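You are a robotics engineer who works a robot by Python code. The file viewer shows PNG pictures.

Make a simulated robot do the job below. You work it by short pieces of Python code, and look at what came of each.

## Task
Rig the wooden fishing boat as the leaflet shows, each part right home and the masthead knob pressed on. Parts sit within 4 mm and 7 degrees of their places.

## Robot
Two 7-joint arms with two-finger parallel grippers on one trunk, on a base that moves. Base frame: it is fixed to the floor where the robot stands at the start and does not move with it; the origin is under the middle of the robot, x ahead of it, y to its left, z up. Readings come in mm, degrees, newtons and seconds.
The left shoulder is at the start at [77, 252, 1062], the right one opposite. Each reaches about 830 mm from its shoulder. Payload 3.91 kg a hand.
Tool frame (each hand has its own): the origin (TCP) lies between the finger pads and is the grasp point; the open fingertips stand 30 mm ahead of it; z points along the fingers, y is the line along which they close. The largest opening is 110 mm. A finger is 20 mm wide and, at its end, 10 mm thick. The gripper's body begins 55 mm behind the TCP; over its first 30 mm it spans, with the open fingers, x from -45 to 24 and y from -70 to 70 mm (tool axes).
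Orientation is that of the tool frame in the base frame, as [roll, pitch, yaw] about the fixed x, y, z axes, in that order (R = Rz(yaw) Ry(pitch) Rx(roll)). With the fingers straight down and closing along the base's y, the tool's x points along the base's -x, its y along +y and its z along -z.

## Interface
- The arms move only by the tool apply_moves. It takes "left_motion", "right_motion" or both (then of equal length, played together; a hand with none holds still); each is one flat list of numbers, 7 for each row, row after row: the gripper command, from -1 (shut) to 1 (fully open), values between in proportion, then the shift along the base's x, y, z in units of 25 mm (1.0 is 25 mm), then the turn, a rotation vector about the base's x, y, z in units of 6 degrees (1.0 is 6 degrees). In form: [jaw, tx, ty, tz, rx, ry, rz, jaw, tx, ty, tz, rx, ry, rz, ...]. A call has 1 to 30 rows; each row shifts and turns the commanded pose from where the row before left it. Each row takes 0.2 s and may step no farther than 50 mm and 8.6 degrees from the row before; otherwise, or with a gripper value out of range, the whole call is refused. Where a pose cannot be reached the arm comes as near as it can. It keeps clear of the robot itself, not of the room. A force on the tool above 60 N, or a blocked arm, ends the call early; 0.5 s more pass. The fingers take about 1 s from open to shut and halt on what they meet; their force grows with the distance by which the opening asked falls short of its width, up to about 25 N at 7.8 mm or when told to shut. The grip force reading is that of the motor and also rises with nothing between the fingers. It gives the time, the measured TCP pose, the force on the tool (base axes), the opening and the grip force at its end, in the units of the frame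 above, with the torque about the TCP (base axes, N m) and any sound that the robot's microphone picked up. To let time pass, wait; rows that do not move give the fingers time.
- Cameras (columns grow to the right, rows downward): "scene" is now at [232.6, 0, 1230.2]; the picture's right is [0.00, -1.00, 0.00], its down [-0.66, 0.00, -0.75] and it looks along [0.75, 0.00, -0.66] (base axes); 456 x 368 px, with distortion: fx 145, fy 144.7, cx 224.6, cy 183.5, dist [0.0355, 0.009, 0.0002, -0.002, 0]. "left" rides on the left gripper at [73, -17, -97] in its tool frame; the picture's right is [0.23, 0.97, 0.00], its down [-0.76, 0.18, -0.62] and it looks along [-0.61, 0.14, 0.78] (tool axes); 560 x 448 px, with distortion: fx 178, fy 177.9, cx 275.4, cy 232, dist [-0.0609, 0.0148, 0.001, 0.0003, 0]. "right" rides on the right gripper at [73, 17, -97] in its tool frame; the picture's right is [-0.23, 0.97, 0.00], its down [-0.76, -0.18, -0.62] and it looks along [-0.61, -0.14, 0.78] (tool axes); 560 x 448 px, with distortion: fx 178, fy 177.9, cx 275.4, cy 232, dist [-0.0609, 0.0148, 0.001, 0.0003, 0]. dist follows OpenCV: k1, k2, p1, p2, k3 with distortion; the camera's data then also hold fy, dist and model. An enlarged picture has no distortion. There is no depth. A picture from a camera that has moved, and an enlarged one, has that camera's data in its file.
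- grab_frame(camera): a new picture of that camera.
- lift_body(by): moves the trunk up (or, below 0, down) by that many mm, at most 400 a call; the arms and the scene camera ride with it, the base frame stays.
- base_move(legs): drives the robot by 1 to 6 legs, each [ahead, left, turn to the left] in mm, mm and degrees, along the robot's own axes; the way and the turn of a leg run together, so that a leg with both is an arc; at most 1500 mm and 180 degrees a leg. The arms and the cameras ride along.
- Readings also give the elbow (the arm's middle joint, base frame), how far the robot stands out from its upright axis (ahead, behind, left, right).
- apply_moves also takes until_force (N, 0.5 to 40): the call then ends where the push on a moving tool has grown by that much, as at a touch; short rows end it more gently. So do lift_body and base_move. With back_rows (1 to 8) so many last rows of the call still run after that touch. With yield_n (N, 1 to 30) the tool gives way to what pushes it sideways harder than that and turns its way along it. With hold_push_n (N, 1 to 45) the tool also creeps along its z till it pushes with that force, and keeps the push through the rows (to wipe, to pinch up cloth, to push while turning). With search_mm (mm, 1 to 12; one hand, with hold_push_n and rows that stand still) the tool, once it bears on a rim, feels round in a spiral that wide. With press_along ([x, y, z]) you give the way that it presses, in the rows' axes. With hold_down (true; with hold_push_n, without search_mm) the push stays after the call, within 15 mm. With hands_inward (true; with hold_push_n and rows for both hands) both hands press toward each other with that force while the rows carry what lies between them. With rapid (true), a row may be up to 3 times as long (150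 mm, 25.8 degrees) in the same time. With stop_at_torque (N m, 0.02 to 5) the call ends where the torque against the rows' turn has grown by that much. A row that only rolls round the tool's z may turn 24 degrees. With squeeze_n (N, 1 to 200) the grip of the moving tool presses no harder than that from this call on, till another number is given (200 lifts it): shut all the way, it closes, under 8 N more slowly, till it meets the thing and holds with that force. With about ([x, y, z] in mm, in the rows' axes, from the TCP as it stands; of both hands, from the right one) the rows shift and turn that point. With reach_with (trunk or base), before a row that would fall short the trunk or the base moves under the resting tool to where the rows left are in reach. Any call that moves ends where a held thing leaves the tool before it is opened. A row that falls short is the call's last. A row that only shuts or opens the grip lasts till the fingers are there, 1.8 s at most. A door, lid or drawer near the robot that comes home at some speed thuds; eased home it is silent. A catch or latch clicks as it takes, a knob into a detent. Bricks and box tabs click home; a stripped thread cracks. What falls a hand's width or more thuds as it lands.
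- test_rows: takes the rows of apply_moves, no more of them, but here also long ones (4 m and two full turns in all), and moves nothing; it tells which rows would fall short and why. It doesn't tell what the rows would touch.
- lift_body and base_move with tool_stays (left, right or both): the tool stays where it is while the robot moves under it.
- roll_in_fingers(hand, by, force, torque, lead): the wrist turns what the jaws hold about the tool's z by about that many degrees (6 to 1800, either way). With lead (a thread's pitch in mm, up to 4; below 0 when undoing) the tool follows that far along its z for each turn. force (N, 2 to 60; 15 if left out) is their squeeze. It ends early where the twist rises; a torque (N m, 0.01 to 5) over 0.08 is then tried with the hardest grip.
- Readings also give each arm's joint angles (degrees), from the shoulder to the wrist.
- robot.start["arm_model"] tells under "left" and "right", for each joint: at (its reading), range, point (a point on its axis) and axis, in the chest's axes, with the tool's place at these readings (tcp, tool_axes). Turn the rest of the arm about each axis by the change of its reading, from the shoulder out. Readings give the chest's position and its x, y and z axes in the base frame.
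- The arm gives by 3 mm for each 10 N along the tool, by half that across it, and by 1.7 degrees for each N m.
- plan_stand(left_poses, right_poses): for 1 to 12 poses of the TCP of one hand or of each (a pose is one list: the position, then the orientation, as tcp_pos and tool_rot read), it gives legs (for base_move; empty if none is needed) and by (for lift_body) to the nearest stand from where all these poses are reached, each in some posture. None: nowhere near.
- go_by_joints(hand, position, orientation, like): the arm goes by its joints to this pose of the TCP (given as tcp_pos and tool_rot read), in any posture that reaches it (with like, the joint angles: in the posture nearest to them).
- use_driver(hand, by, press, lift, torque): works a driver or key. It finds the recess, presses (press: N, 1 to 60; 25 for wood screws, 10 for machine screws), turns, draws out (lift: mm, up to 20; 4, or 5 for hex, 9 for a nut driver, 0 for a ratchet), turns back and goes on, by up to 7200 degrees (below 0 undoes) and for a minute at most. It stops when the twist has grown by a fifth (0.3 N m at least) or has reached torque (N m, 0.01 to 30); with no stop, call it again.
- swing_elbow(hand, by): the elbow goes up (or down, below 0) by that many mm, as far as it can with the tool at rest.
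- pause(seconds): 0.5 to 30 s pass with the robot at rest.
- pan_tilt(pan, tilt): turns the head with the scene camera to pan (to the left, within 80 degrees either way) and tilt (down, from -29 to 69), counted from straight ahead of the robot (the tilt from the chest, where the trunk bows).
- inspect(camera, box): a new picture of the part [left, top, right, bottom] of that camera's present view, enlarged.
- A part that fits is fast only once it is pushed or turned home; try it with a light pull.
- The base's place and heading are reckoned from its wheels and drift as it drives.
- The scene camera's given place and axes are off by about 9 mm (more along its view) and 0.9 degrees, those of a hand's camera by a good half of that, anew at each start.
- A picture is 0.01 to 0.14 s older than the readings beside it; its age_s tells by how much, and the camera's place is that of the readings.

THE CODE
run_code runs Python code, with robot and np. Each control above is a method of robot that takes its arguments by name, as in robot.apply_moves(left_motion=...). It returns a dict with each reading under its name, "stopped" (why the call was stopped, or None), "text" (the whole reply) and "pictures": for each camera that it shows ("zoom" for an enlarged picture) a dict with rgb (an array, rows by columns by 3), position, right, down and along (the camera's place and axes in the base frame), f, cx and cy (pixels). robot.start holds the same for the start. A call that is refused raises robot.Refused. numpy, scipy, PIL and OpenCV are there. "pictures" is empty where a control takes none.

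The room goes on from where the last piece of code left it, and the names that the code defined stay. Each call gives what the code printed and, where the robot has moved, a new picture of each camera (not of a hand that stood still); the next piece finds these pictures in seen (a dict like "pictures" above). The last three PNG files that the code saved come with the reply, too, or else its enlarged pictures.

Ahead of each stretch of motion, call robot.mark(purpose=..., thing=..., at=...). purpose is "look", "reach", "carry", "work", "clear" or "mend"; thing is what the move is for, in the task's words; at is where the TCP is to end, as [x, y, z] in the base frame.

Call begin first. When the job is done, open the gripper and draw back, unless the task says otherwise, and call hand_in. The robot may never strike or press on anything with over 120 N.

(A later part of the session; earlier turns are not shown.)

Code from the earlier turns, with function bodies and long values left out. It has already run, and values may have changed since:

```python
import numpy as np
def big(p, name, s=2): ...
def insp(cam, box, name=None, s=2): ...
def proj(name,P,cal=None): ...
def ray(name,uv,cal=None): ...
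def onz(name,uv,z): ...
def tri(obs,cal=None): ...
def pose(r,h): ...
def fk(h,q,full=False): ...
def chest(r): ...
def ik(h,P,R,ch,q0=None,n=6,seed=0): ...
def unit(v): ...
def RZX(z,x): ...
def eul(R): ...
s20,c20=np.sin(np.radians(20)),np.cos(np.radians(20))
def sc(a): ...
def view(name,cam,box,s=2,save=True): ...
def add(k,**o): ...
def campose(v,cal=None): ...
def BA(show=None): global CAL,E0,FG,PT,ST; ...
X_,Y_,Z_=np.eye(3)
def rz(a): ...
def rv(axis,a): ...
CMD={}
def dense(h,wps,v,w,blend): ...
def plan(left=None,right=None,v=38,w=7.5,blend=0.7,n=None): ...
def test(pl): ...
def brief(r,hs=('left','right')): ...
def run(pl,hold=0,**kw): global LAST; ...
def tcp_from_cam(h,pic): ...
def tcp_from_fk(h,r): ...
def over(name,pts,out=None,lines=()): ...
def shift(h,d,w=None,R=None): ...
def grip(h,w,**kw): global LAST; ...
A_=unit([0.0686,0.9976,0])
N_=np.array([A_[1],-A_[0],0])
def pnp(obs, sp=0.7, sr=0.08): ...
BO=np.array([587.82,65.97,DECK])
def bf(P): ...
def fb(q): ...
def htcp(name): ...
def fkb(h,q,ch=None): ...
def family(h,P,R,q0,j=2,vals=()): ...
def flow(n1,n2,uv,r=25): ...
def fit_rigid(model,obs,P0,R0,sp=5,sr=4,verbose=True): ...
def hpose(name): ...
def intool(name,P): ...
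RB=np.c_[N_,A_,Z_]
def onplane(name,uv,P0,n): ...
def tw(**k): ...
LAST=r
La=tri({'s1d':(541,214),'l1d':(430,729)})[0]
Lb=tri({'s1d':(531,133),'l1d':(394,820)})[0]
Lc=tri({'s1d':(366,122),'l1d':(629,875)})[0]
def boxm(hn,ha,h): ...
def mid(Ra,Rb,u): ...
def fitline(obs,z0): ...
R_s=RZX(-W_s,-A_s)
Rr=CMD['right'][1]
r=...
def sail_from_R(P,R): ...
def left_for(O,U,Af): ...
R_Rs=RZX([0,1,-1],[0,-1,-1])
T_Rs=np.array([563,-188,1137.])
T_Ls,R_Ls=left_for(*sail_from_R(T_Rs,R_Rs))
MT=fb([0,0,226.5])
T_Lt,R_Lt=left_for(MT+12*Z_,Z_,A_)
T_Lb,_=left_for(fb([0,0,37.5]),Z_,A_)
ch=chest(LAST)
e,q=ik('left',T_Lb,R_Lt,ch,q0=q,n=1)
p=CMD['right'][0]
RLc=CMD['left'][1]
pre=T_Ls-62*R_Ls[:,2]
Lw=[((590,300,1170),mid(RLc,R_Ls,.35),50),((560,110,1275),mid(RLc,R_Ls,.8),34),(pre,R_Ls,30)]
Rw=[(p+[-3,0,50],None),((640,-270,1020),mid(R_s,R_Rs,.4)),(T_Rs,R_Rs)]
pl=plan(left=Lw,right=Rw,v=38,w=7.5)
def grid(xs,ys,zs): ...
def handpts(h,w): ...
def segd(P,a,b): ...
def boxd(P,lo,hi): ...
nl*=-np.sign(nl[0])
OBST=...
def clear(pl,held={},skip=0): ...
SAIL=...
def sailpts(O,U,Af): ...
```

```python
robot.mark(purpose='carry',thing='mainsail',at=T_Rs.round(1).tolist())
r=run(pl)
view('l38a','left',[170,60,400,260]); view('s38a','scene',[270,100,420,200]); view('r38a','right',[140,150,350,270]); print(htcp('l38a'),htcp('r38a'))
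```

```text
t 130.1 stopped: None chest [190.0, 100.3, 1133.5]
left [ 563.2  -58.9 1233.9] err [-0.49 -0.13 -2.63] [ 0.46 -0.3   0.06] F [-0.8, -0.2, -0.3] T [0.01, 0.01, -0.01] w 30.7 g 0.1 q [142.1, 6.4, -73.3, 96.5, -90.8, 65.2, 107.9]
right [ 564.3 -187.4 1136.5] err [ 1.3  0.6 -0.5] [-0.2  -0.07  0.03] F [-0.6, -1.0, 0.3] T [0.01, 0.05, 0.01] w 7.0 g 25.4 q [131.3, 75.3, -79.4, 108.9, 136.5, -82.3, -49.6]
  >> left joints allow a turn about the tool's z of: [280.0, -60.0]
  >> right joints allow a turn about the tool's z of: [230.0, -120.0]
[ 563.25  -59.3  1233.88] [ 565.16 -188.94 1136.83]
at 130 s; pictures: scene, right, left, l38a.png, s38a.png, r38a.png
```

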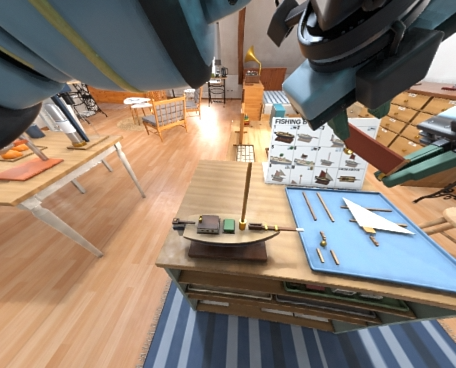

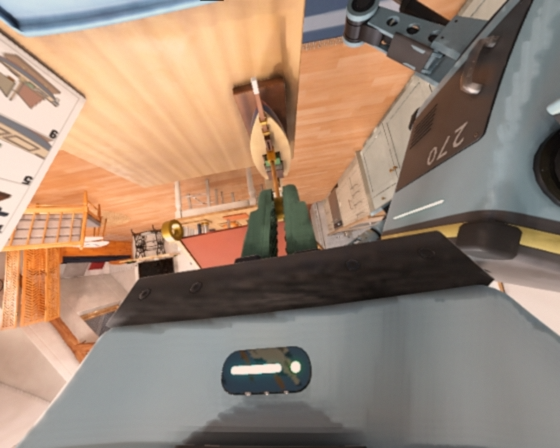

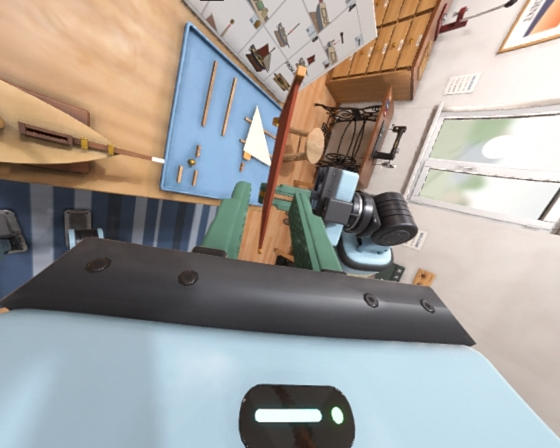

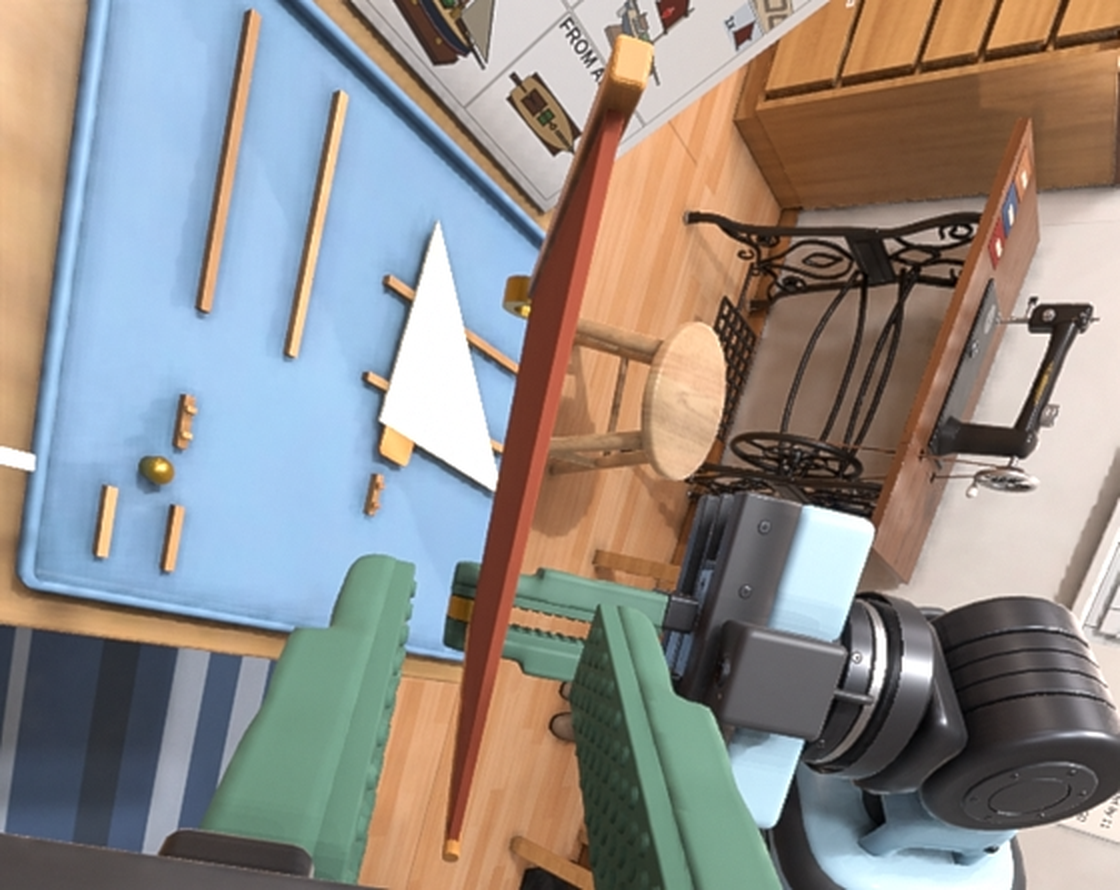

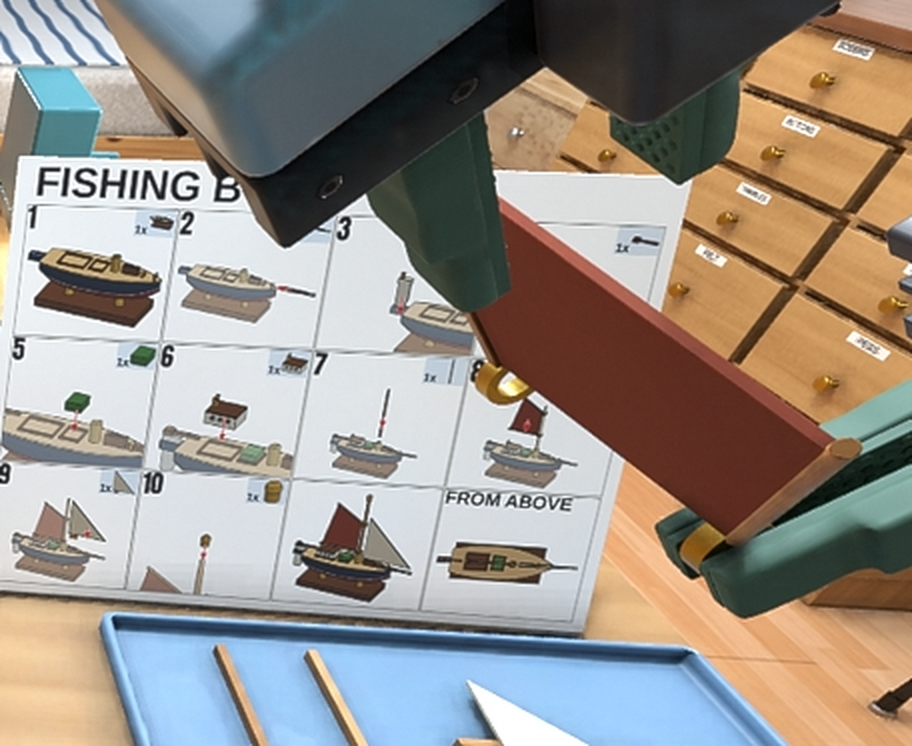

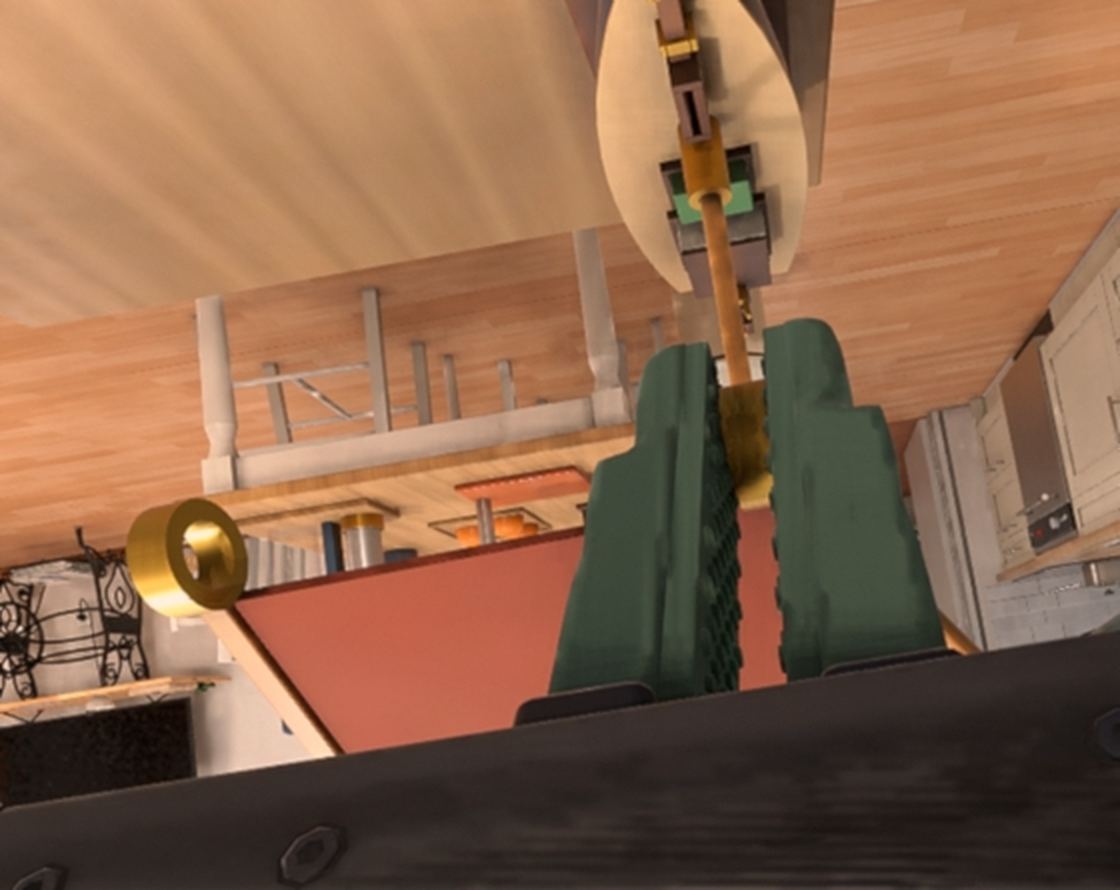

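```python
MS={'boom':(0,127.5,0),'gaff':(145.7,94,0),'rB':(0,0,0),'rG':(94.9,0,0),'peak':(141.8,91,0),'clew':(2.8,120,0)}
O,U,Af=sail_from_R(*hpose('r38a')); R0=np.c_[U,Af,np.cross(U,Af)]
ob={'l38a':{'boom':(632,58),'gaff':(452,851)},'s38a':{'gaff':(843,450),'rB':(505,381)},'r38a':{'rB':(187,557),'rG':(748,443)}}
P,R=fit_rigid(MS,ob,O,R0,sp=2,sr=1.5)
for k in MS: print(k,intool('l38a',P+R@np.array(MS[k])))
pin=P+R@[68,85,0]; print('pinch',intool('l38a',pin),'normal',R[:,2]@pose(LAST,'left')[1])
```

```text
fit [ 1.29  0.35 -0.66  0.87 -0.4   0.6 ] sd [0.24 0.61 0.26 0.24 0.18 0.17] res [-0.5  0.9  1.5 -0.6 -1.  -6.2  1.1 -4.7  3.3  0.2 -0.5 -2.2]
boom [80.57  2.81 60.08]
gaff [-67.97   3.4   43.08]
rB [ 38.06   2.33 180.28]
rG [-51.41   2.79 148.64]
peak [-65.29   3.37  47.21]
clew [75.43  2.79 66.21]
pinch [ 2.29  2.98 77.47] normal [-0.   -1.   -0.01]
at 130 s; pictures: none, as the robot has not moved
```

```python
RL=CMD['left'][1]
robot.mark(purpose='reach',thing='mainsail',at=T_Ls.round(1).tolist())
r=run(plan(left=[shift('left',RL@np.array([1.5,2.8,20]),24),shift('left',RL@np.array([1.5,2.8,62.3]),16)],v=14,blend=0))
view('l39a','left',[190,20,390,260])
```

```text
t 131.9 stopped: None chest [190.0, 100.2, 1133.5]
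left [ 585.7 -100.5 1196. ] err [-0.71  1.28 -1.48] [ 0.43 -0.2   0.16] F [1.6, -0.2, 0.2] T [0.0, -0.02, -0.01] w 16.6 g 0.1 q [138.7, 0.1, -77.1, 89.8, -95.2, 61.5, 106.6]
  >> left joints allow a turn about the tool's z of: [270.0, -70.0]
at 132 s; pictures: scene, left, l39a.png
```

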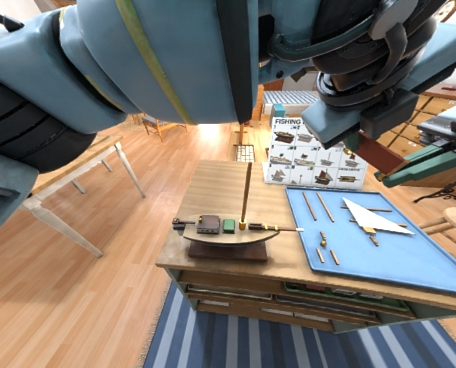

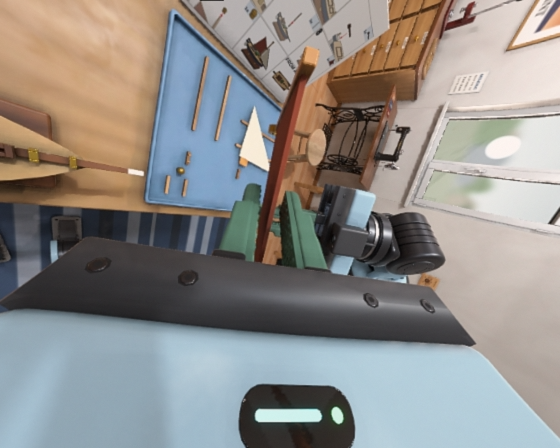

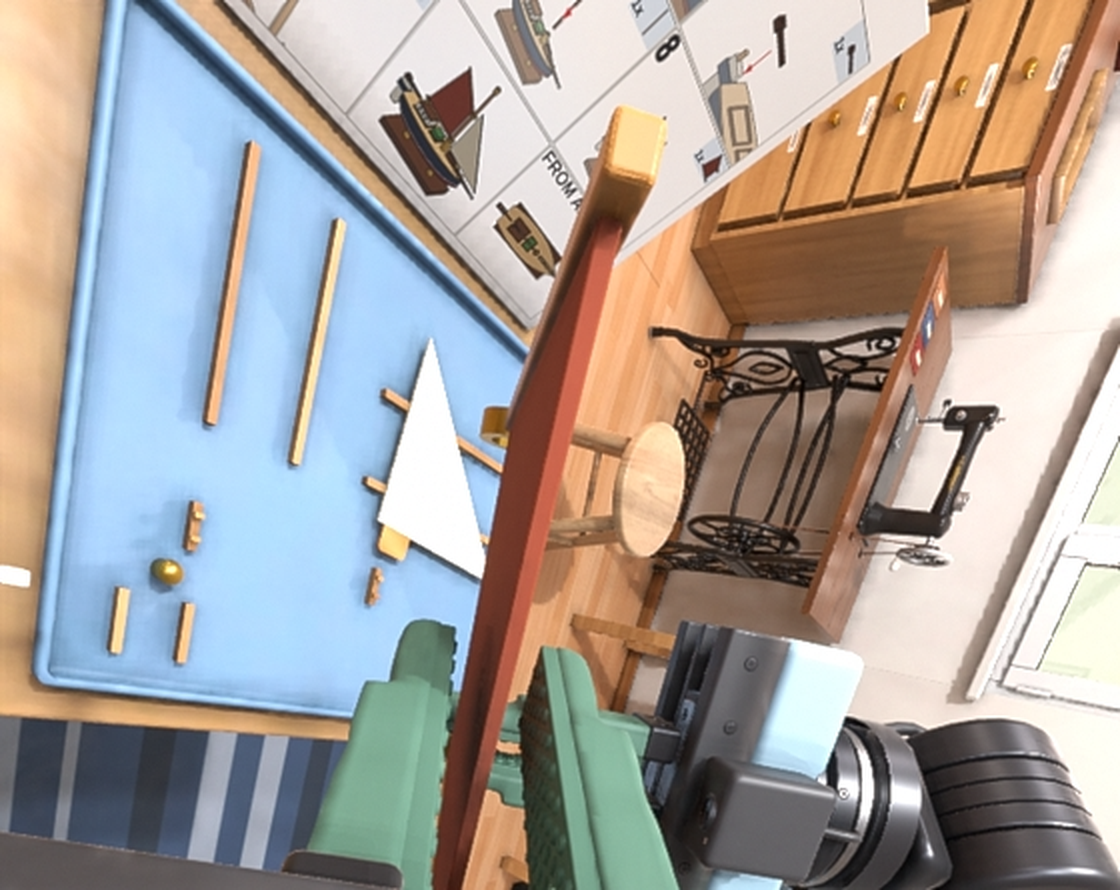

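```python
p,R=hpose('l39a'); o,d=ray('l39a',(637,143)); o=(o-p)@R; d=d@R; q=o+d*(-2.2-o[2])/d[2]; print('boom end in tool',q)
if abs(q[1])<1.8:
    r=grip('left',0); brief(r,['right'])
    if r['left_grasp_force']>15 and r['left_gripper_width']<5:
        robot.mark(purpose='clear',thing='mainsail',at=[565,-230,1150]); r=grip('right',22); brief(r,['left'])
        view('l40a','left',[190,20,390,260],save=False); view('r40a','right',[140,150,350,270])
```

```text
boom end in tool [77.99 -1.38 -2.2 ]
t 132.5 stopped: None chest [190.0, 100.2, 1133.5]
left [ 585.7 -100.4 1195.8] err [-0.71  1.38 -1.68] [ 0.53 -0.18  0.18] F [-0.4, -0.4, 0.2] T [0.06, 0.0, 0.02] w 2.5 g 24.8 q [138.7, 0.1, -77.1, 89.8, -95.2, 61.5, 106.6]
  >> left joints allow a turn about the tool's z of: [270.0, -70.0]
t 132.5 stopped: None chest [190.0, 100.2, 1133.5]
right [ 564.  -187.6 1136.1] err [ 1.   0.4 -0.9] [-0.2  -0.07  0.03] F [-0.1, 0.0, 0.8] T [-0.04, 0.01, -0.01] w 7.0 g 24.7 q [131.3, 75.4, -79.4, 109.0, 136.4, -82.3, -49.5]
  >> left joints allow a turn about the tool's z of: [270.0, -70.0]
t 133.1 stopped: None chest [190.0, 100.2, 1133.5]
right [ 563.9 -187.6 1136.2] err [ 0.9  0.4 -0.8] [-0.3  -0.14 -0.04] F [0.2, 0.6, -0.3] T [0.0, 0.01, 0.02] w 21.9 g 0.0 q [131.4, 75.4, -79.4, 109.0, 136.4, -82.3, -49.5]
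  >> right joints allow a turn about the tool's z of: [230.0, -120.0]
t 133.1 stopped: None chest [190.0, 100.2, 1133.5]
left [ 585.6 -100.6 1196. ] err [-0.81  1.18 -1.48] [ 0.34 -0.23  0.04] F [-0.4, 0.6, -0.5] T [0.03, 0.02, -0.02] w 2.5 g 24.9 q [138.7, 0.1, -77.1, 89.8, -95.2, 61.5, 106.6]
  >> right joints allow a turn about the tool's z of: [230.0, -120.0]
at 133 s; pictures: scene, right, left, r40a.png
```

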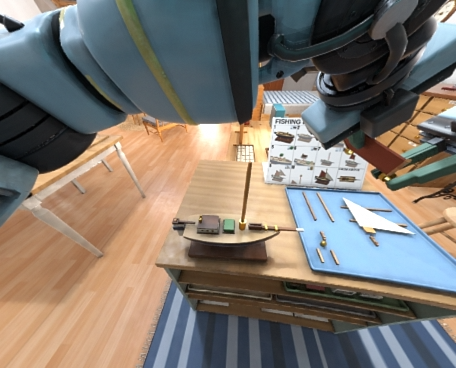

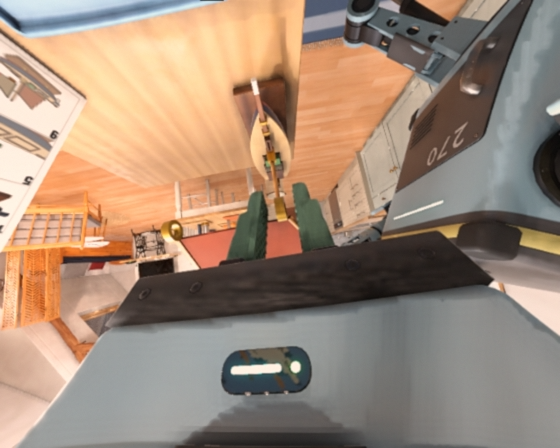

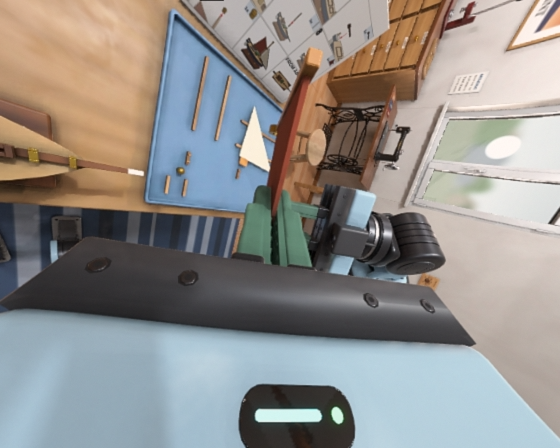

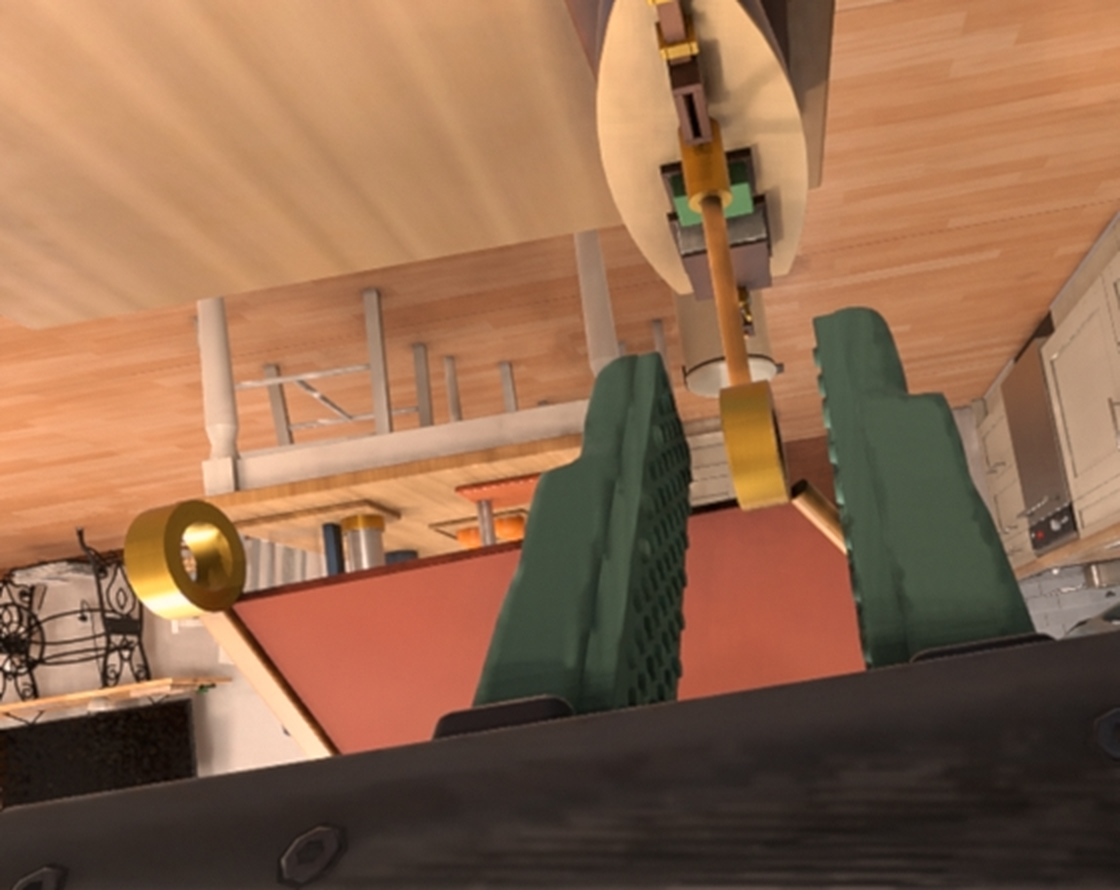

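```python
rB_L=np.array([36.0,0,118.0]); U_L=unit([-89.47,0,-31.64]); Af_L=np.array([-U_L[2],0,U_L[0]])*1.0; print(U_L,Af_L)
Mloc=np.c_[U_L,Af_L,np.cross(U_L,Af_L)]; R_Lt=np.c_[Z_,A_,np.cross(Z_,A_)]@Mloc.T
T_Lt=MT+13*Z_-R_Lt@rB_L; p=CMD['left'][0]; RL=CMD['left'][1]
pl=plan(left=[(p+30*unit([0,1,1]),RL),((575,60,1275),mid(RL,R_Lt,.55)),(T_Lt+[0,0,25],R_Lt),(T_Lt,R_Lt)],v=36,w=7); t_=test(pl)
clear(pl,{'left':sailpts(rB_L,U_L,Af_L)})
for P,R in list(zip(pl['left'][1],pl['left'][2]))[-9:]: print(bf(P+R@rB_L).round(),bf(P+R@(rB_L+128*Af_L)).round())
```

```text
[-0.94  0.   -0.33] [ 0.33  0.   -0.94]
{'left': 18} every row is in reach
left hand {'mast': (69, 4), 'hull': (248, 18), 'deck': (204, 18), 'leaflet': (999, 0)}
left part {'mast': (4, 18), 'hull': (215, 0), 'deck': (191, 18), 'leaflet': (999, 0)}
[ 21. -82. 263.] [ 38.  37. 307.]
[ 16. -69. 263.] [ 32.  53. 299.]
[ 12. -56. 262.] [ 27.  68. 291.]
[  9. -43. 262.] [ 21.  82. 284.]
[  5. -30. 262.] [ 15.  97. 277.]
[  3. -18. 262.] [  9. 110. 271.]
[  0.  -7. 259.] [  2. 121. 262.]
[ -0.  -2. 248.] [ -0. 126. 248.]
[ -0.   0. 239.] [ -0. 128. 240.]
at 133 s; pictures: scene
```

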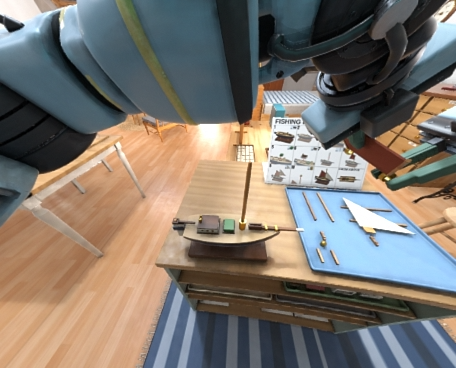

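```python
print(bf(onplane('s36b',(459,92),BO,N_)))
robot.mark(purpose='carry',thing='mainsail',at=T_Lt.round(1).tolist())
r=run(pl)
view('s41a','scene',[225,140,275,180]); view('s41b','scene',[150,55,300,175]); view('r41a','right',[255,195,315,250]); print(htcp(('l41a',view('l41a','left',[245,90,325,170],save=False))[0]))
```

```text
[ -0.     1.65 225.08]
t 137.2 stopped: None chest [189.5, 100.2, 1135.0]
left [ 596.3  167.6 1231.9] err [ 1.67  2.62 -0.28] [ 0.23  0.02 -0.56] F [0.1, -0.1, -0.2] T [0.01, -0.01, -0.04] w 2.5 g 25.6 q [115.6, 43.4, -56.3, 104.9, -47.7, 59.5, 148.8]
  >> left joints allow a turn about the tool's z of: [340.0, -70.0]
[ 594.78  166.69 1230.32]
at 137 s; pictures: scene, left, s41a.png, s41b.png, r41a.png
```

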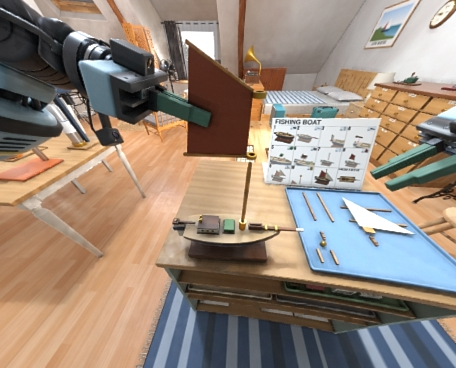

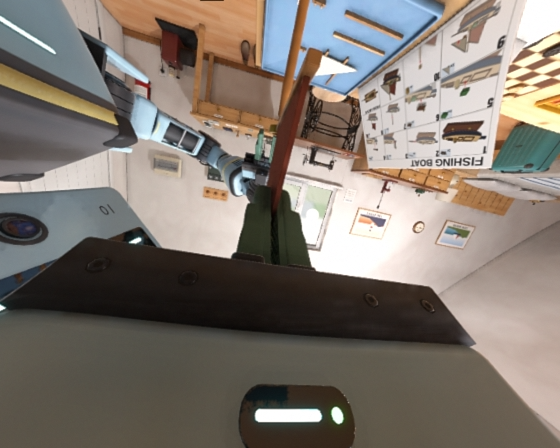

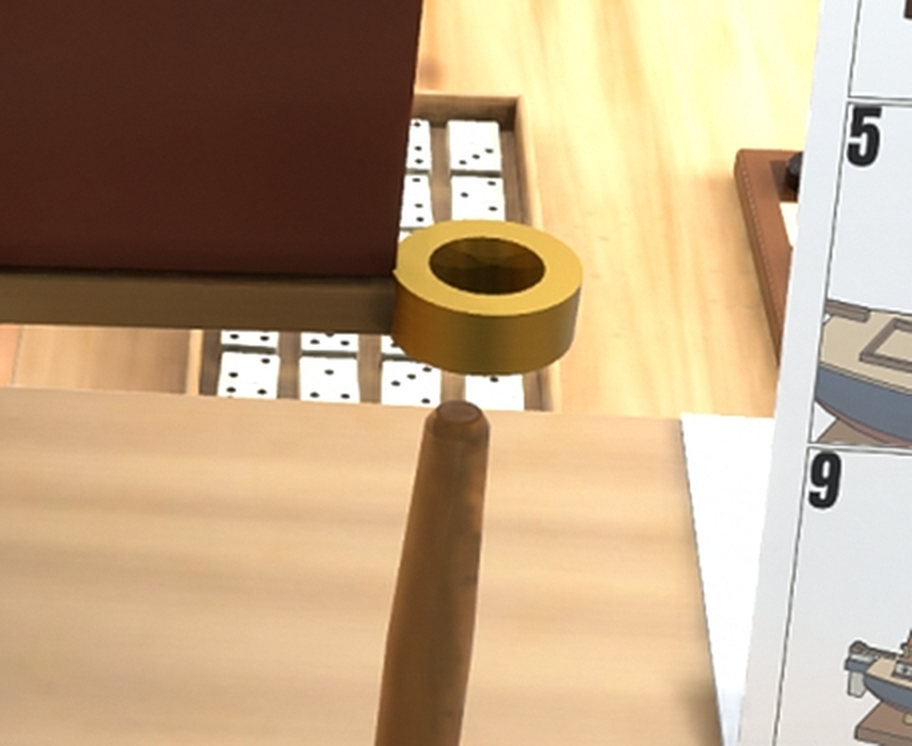

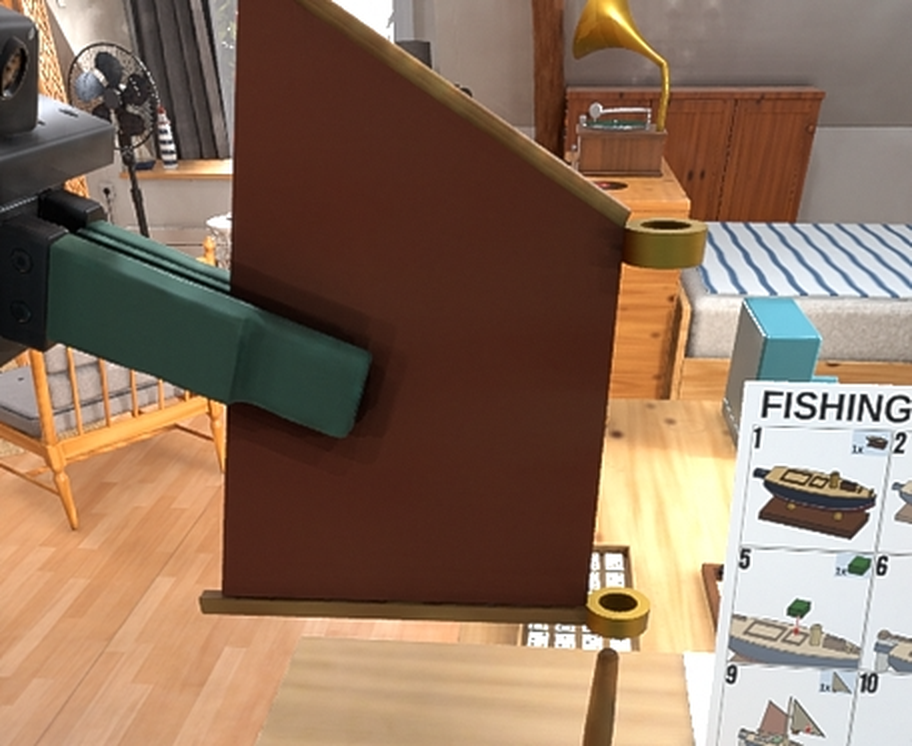

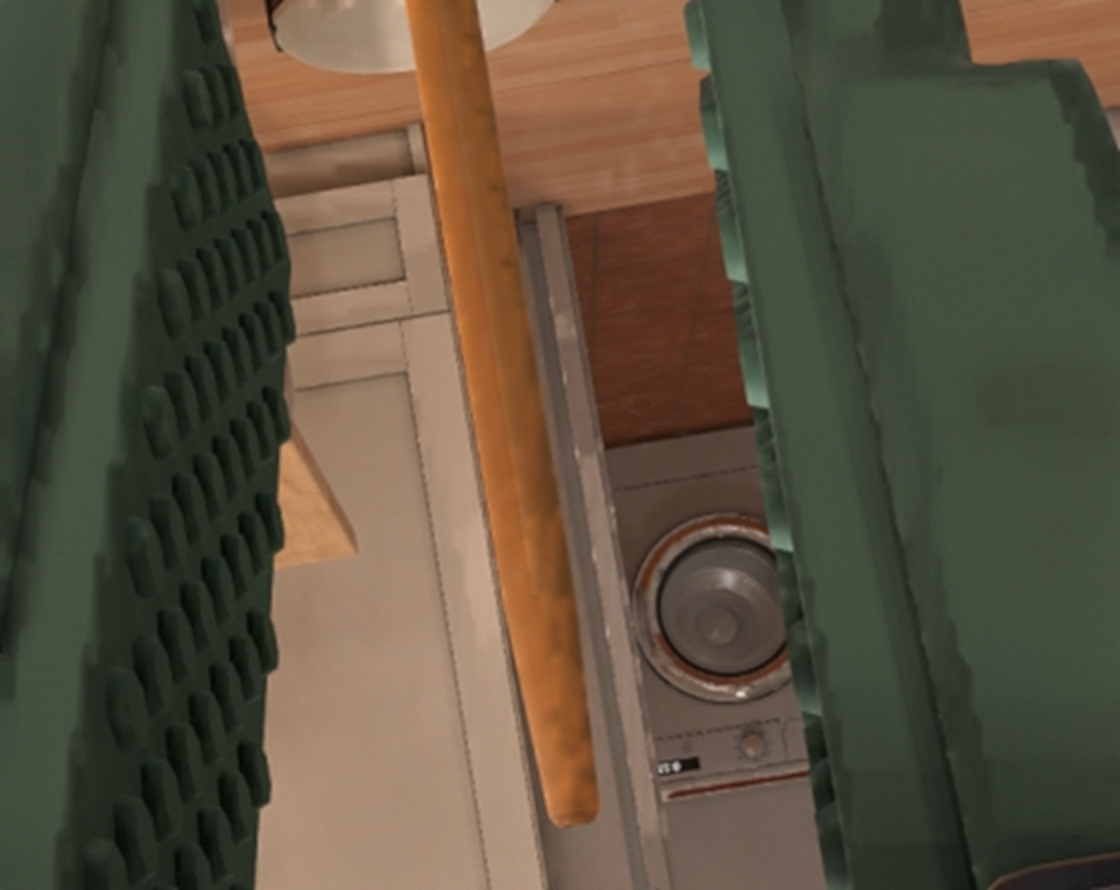

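```python
view('r41b','right',[270,225,315,262]); view('l41b','left',[260,40,330,130]); view('s41c','scene',[195,200,285,250])
```

```text
at 137 s; pictures: r41b.png, l41b.png, s41c.png
```

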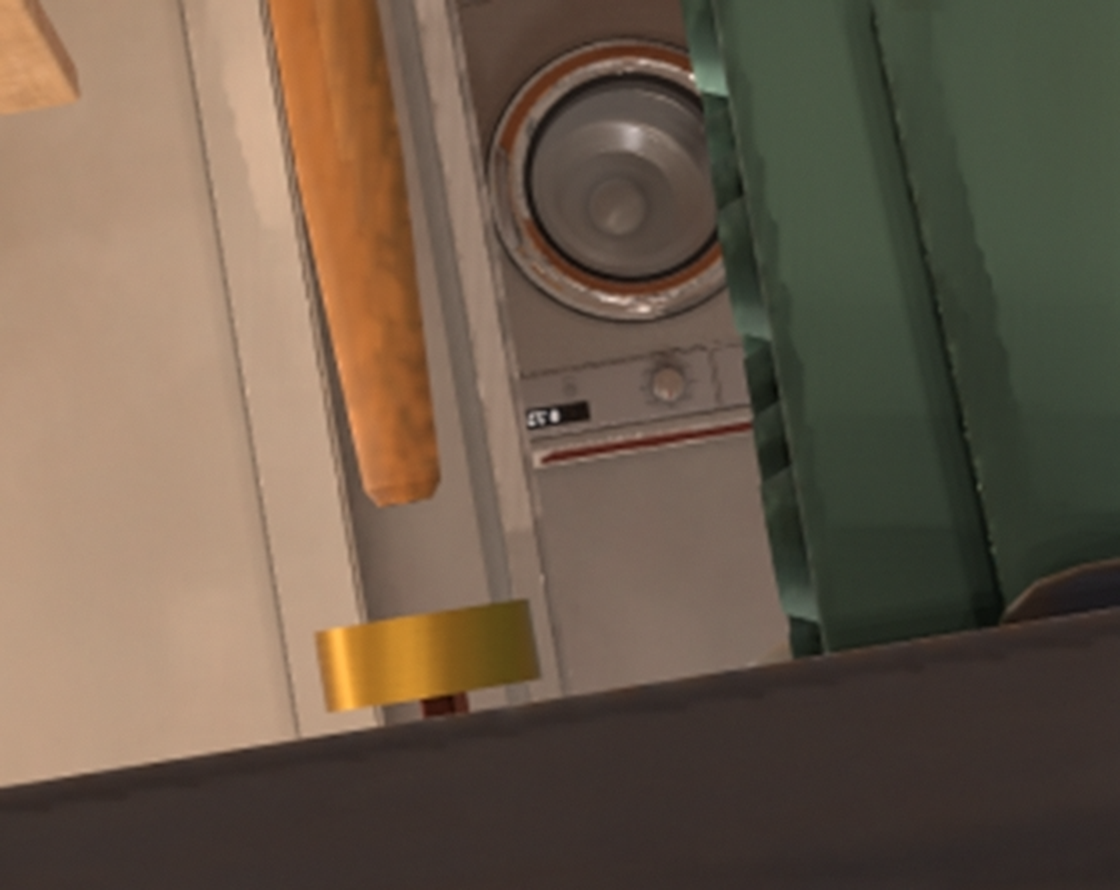

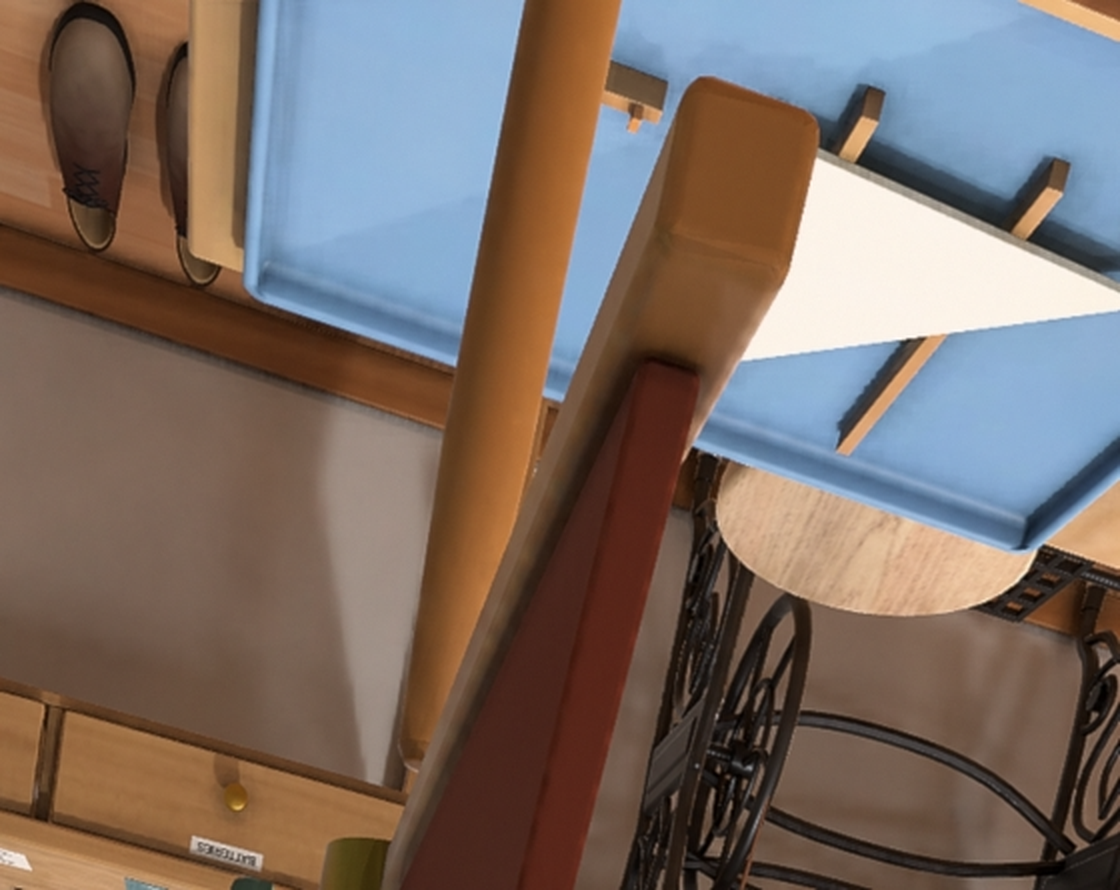

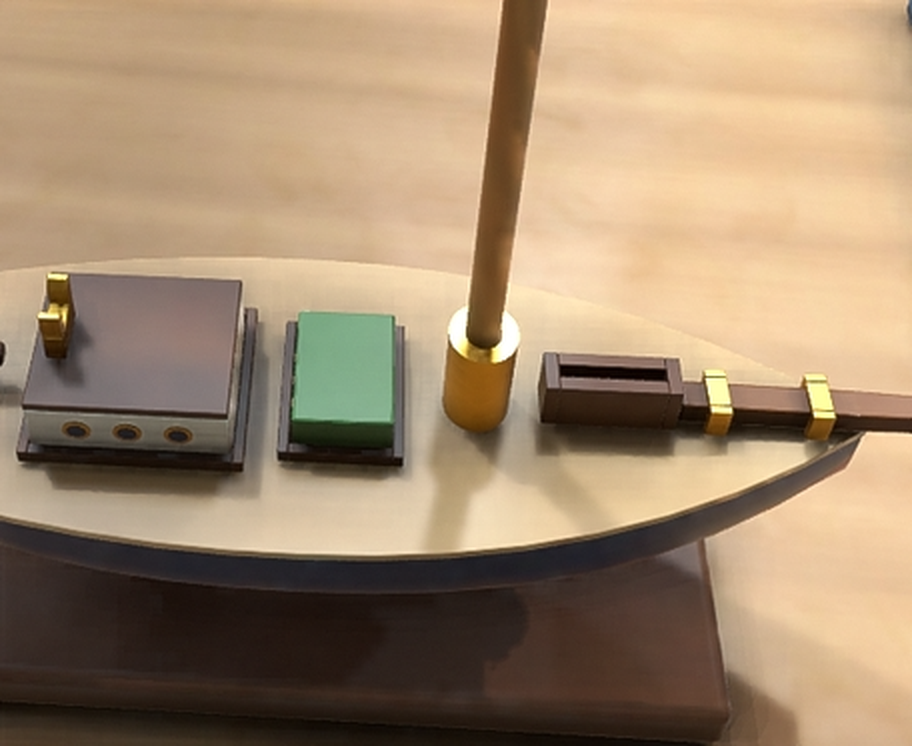

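```python
pnp({'s41c':{'slot_FS':(545,352),'slot_FB':(678,358),'slot_NB':(683,393),'hatchF_NS':(277,452),'hatchF_NB':(404,456),'hatchF_FB':(405,326),'cab_NB':(244,461),'cab_NS':(17,451),'cab_FB':(258,309)}},sp=1.2,sr=.15)
mt,e=tri({'s41a':(458,412),'r41b':(405,502)}); print('mast top',bf(mt),e)
rt,e=tri({'s41a':(487,266),'r41b':(434,695)}); print('ring top',bf(rt),e)
be,e=tri({'s41b':(203,601),'l41b':(735,175)}); print('boom end',bf(be),e)
n0=bf(rt)[0]
print('upper ring top',bf(onplane('s41b',(665,226),fb([n0,0,0]),N_)),'lower',bf(onplane('s41b',(618,603),fb([n0,0,0]),N_)))
print('ring inner',[bf(onz('s41a',uv,rt[2])) for uv in [(429,264),(546,268)]],'mast',[bf(onplane('s41a',uv,fb([bf(mt)[0],0,0]),N_)) for uv in [(425,428),(490,430),(379,720),(464,722)]])
Rl=pose(LAST,'left')[1]; print('U',RB.T@Rl@U_L,'aft',RB.T@Rl@Af_L)
x=fitline({'s41a':[(457,429),(421,721)],'s41c':[(485,325),(524,10)],'r41a':[(447,10),(515,450),(571,810)]},34)
```

```text
pnp ('scene', (np.float64(353.1), np.float64(100.3), np.float64(1297.5))) [-0.36 -0.43  0.04  0.    0.   -0.11] max res 0.9
mast top [  0.97   0.4  224.93] [0.78 0.78]
ring top [  1.28  -0.7  241.87] [0.74 0.74]
boom end [  0.85 125.92 237.19] [0.97 0.97]
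upper ring top [  1.28  -0.11 337.25] lower [  1.28  -0.62 240.72]
ring inner [array([ -0.1 ,   5.2 , 241.87]), array([ -0.33,  -6.32, 241.87])] mast [array([  0.97,   3.54, 221.92]), array([  0.97,  -3.23, 221.89]), array([  0.97,   4.81, 182.3 ]), array([  0.97,  -4.85, 182.41])]
U [ 0. -0.  1.] aft [0.01 1.   0.  ]
line at z 34 n,a [-0.49  0.15] lean n,a [ 0.69 -0.02] res [-0.01 -0.12 -0.04  0.17  0.01 -0.02  0.01]
at 137 s; pictures: none, as the robot has not moved
```

```python
robot.mark(purpose='carry',thing='mainsail',at=[594,166,1031])
d=0.7*A_-0.2*N_
pl=plan(left=[shift('left',d-6*Z_),shift('left',d-0.9*N_-186*Z_)],v=7,blend=0); t_=test(pl)
if 'every row' in t_['text']:
    r=run(pl,until_force=2.5)
    view('s42a','scene',[185,165,275,245]); view('l42a','left',[262,20,342,110]); view('r42a','right',[245,130,305,200])
```

```text
{'left': 29} every row is in reach
t 145.1 stopped: None chest [189.5, 100.1, 1135.0]
left [ 593.3  166.6 1046.1] err [-0.28  0.84 -0.08] [ 0.22 -0.02 -0.57] F [0.3, 0.7, -0.5] T [0.04, 0.0, -0.05] w 2.5 g 25.0 q [93.4, 49.0, -61.9, 113.3, -54.5, 49.0, 131.5]
  >> left joints allow a turn about the tool's z of: [310.0, -110.0]
at 145 s; pictures: scene, left, s42a.png, l42a.png, r42a.png
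```

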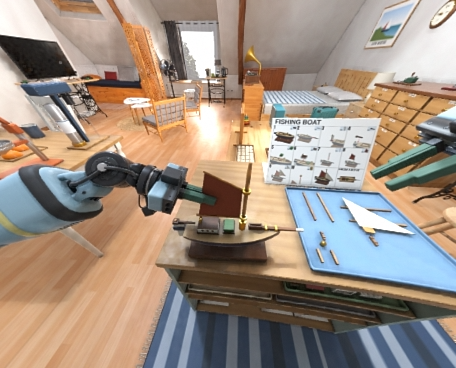

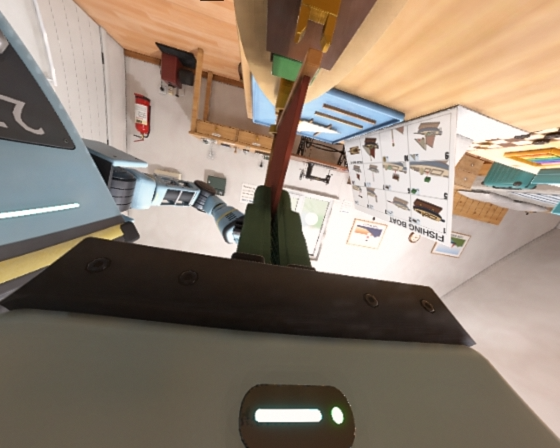

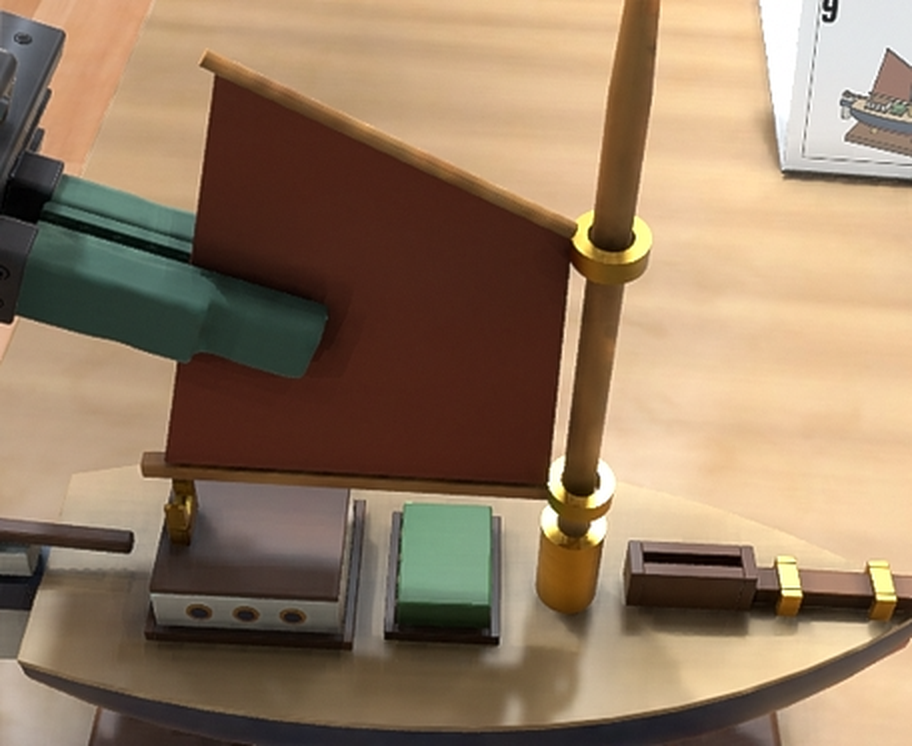

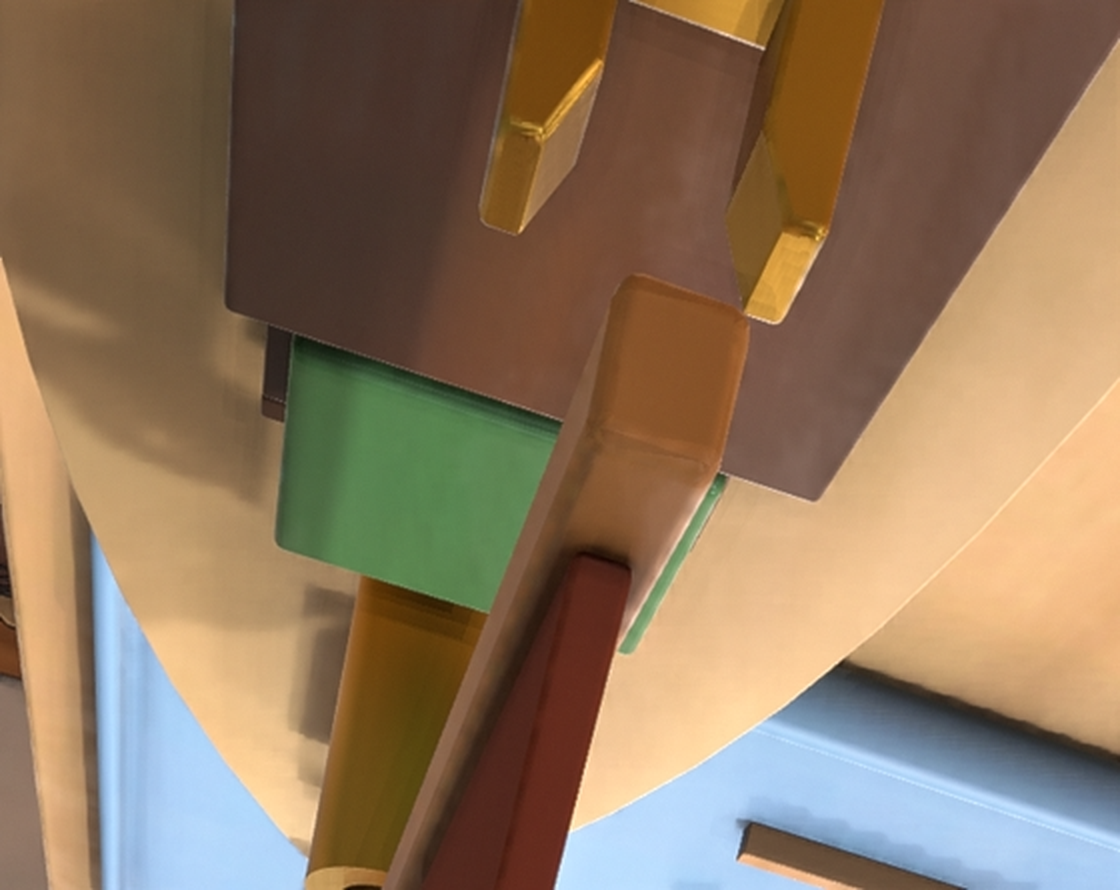

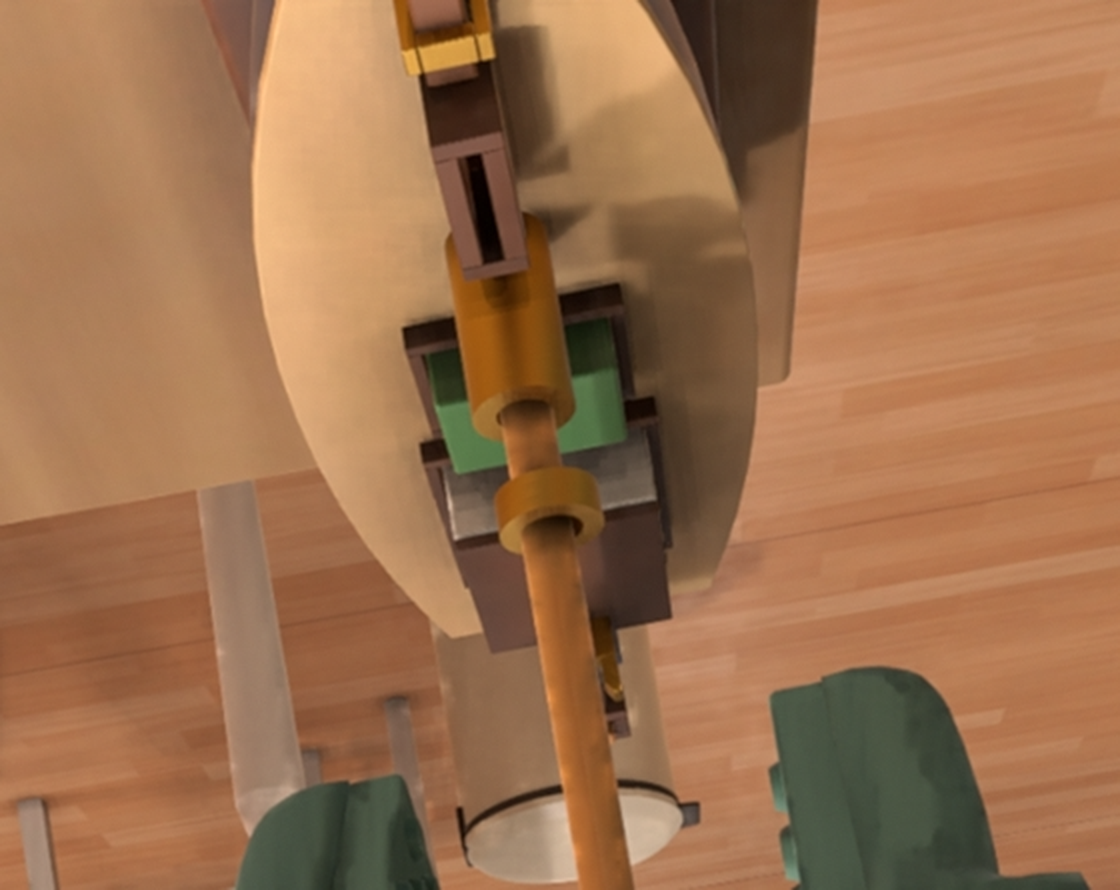

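```python
c=bf(onplane('l42a',(663,184),fb([0,118.6,0]),A_)); b=bf(onplane('l42a',(668,370),fb([0,126.3,0]),A_)); print('crutch',c,'boom end',b)
dn=float(np.clip(c[0]-b[0],-1.0,1.0))*0.8; print(dn)
r=run(plan(left=[shift('left',dn*N_-3*Z_),shift('left',dn*N_-16.5*Z_)],v=3,blend=0),until_force=2.5)
view('s43a','scene',[185,175,275,250]); view('l43a','left',[262,20,342,110]); view('r43a','right',[245,130,305,200])
```

```text
crutch [ -1.17 118.6   40.85] boom end [ -0.29 126.3   51.34]
-0.7083539857143264
t 147.2 stopped: None chest [189.4, 100.1, 1135.0]
left [ 593.6  167.2 1029.5] err [ 0.73  1.4  -0.18] [ 0.33  0.01 -0.56] F [0.2, -0.6, 1.1] T [0.0, -0.01, -0.02] w 2.5 g 25.1 q [91.7, 48.9, -62.4, 113.0, -55.0, 48.4, 129.7]
  >> left joints allow a turn about the tool's z of: [310.0, -120.0]
at 147 s; pictures: scene, left, s43a.png, l43a.png, r43a.png
```

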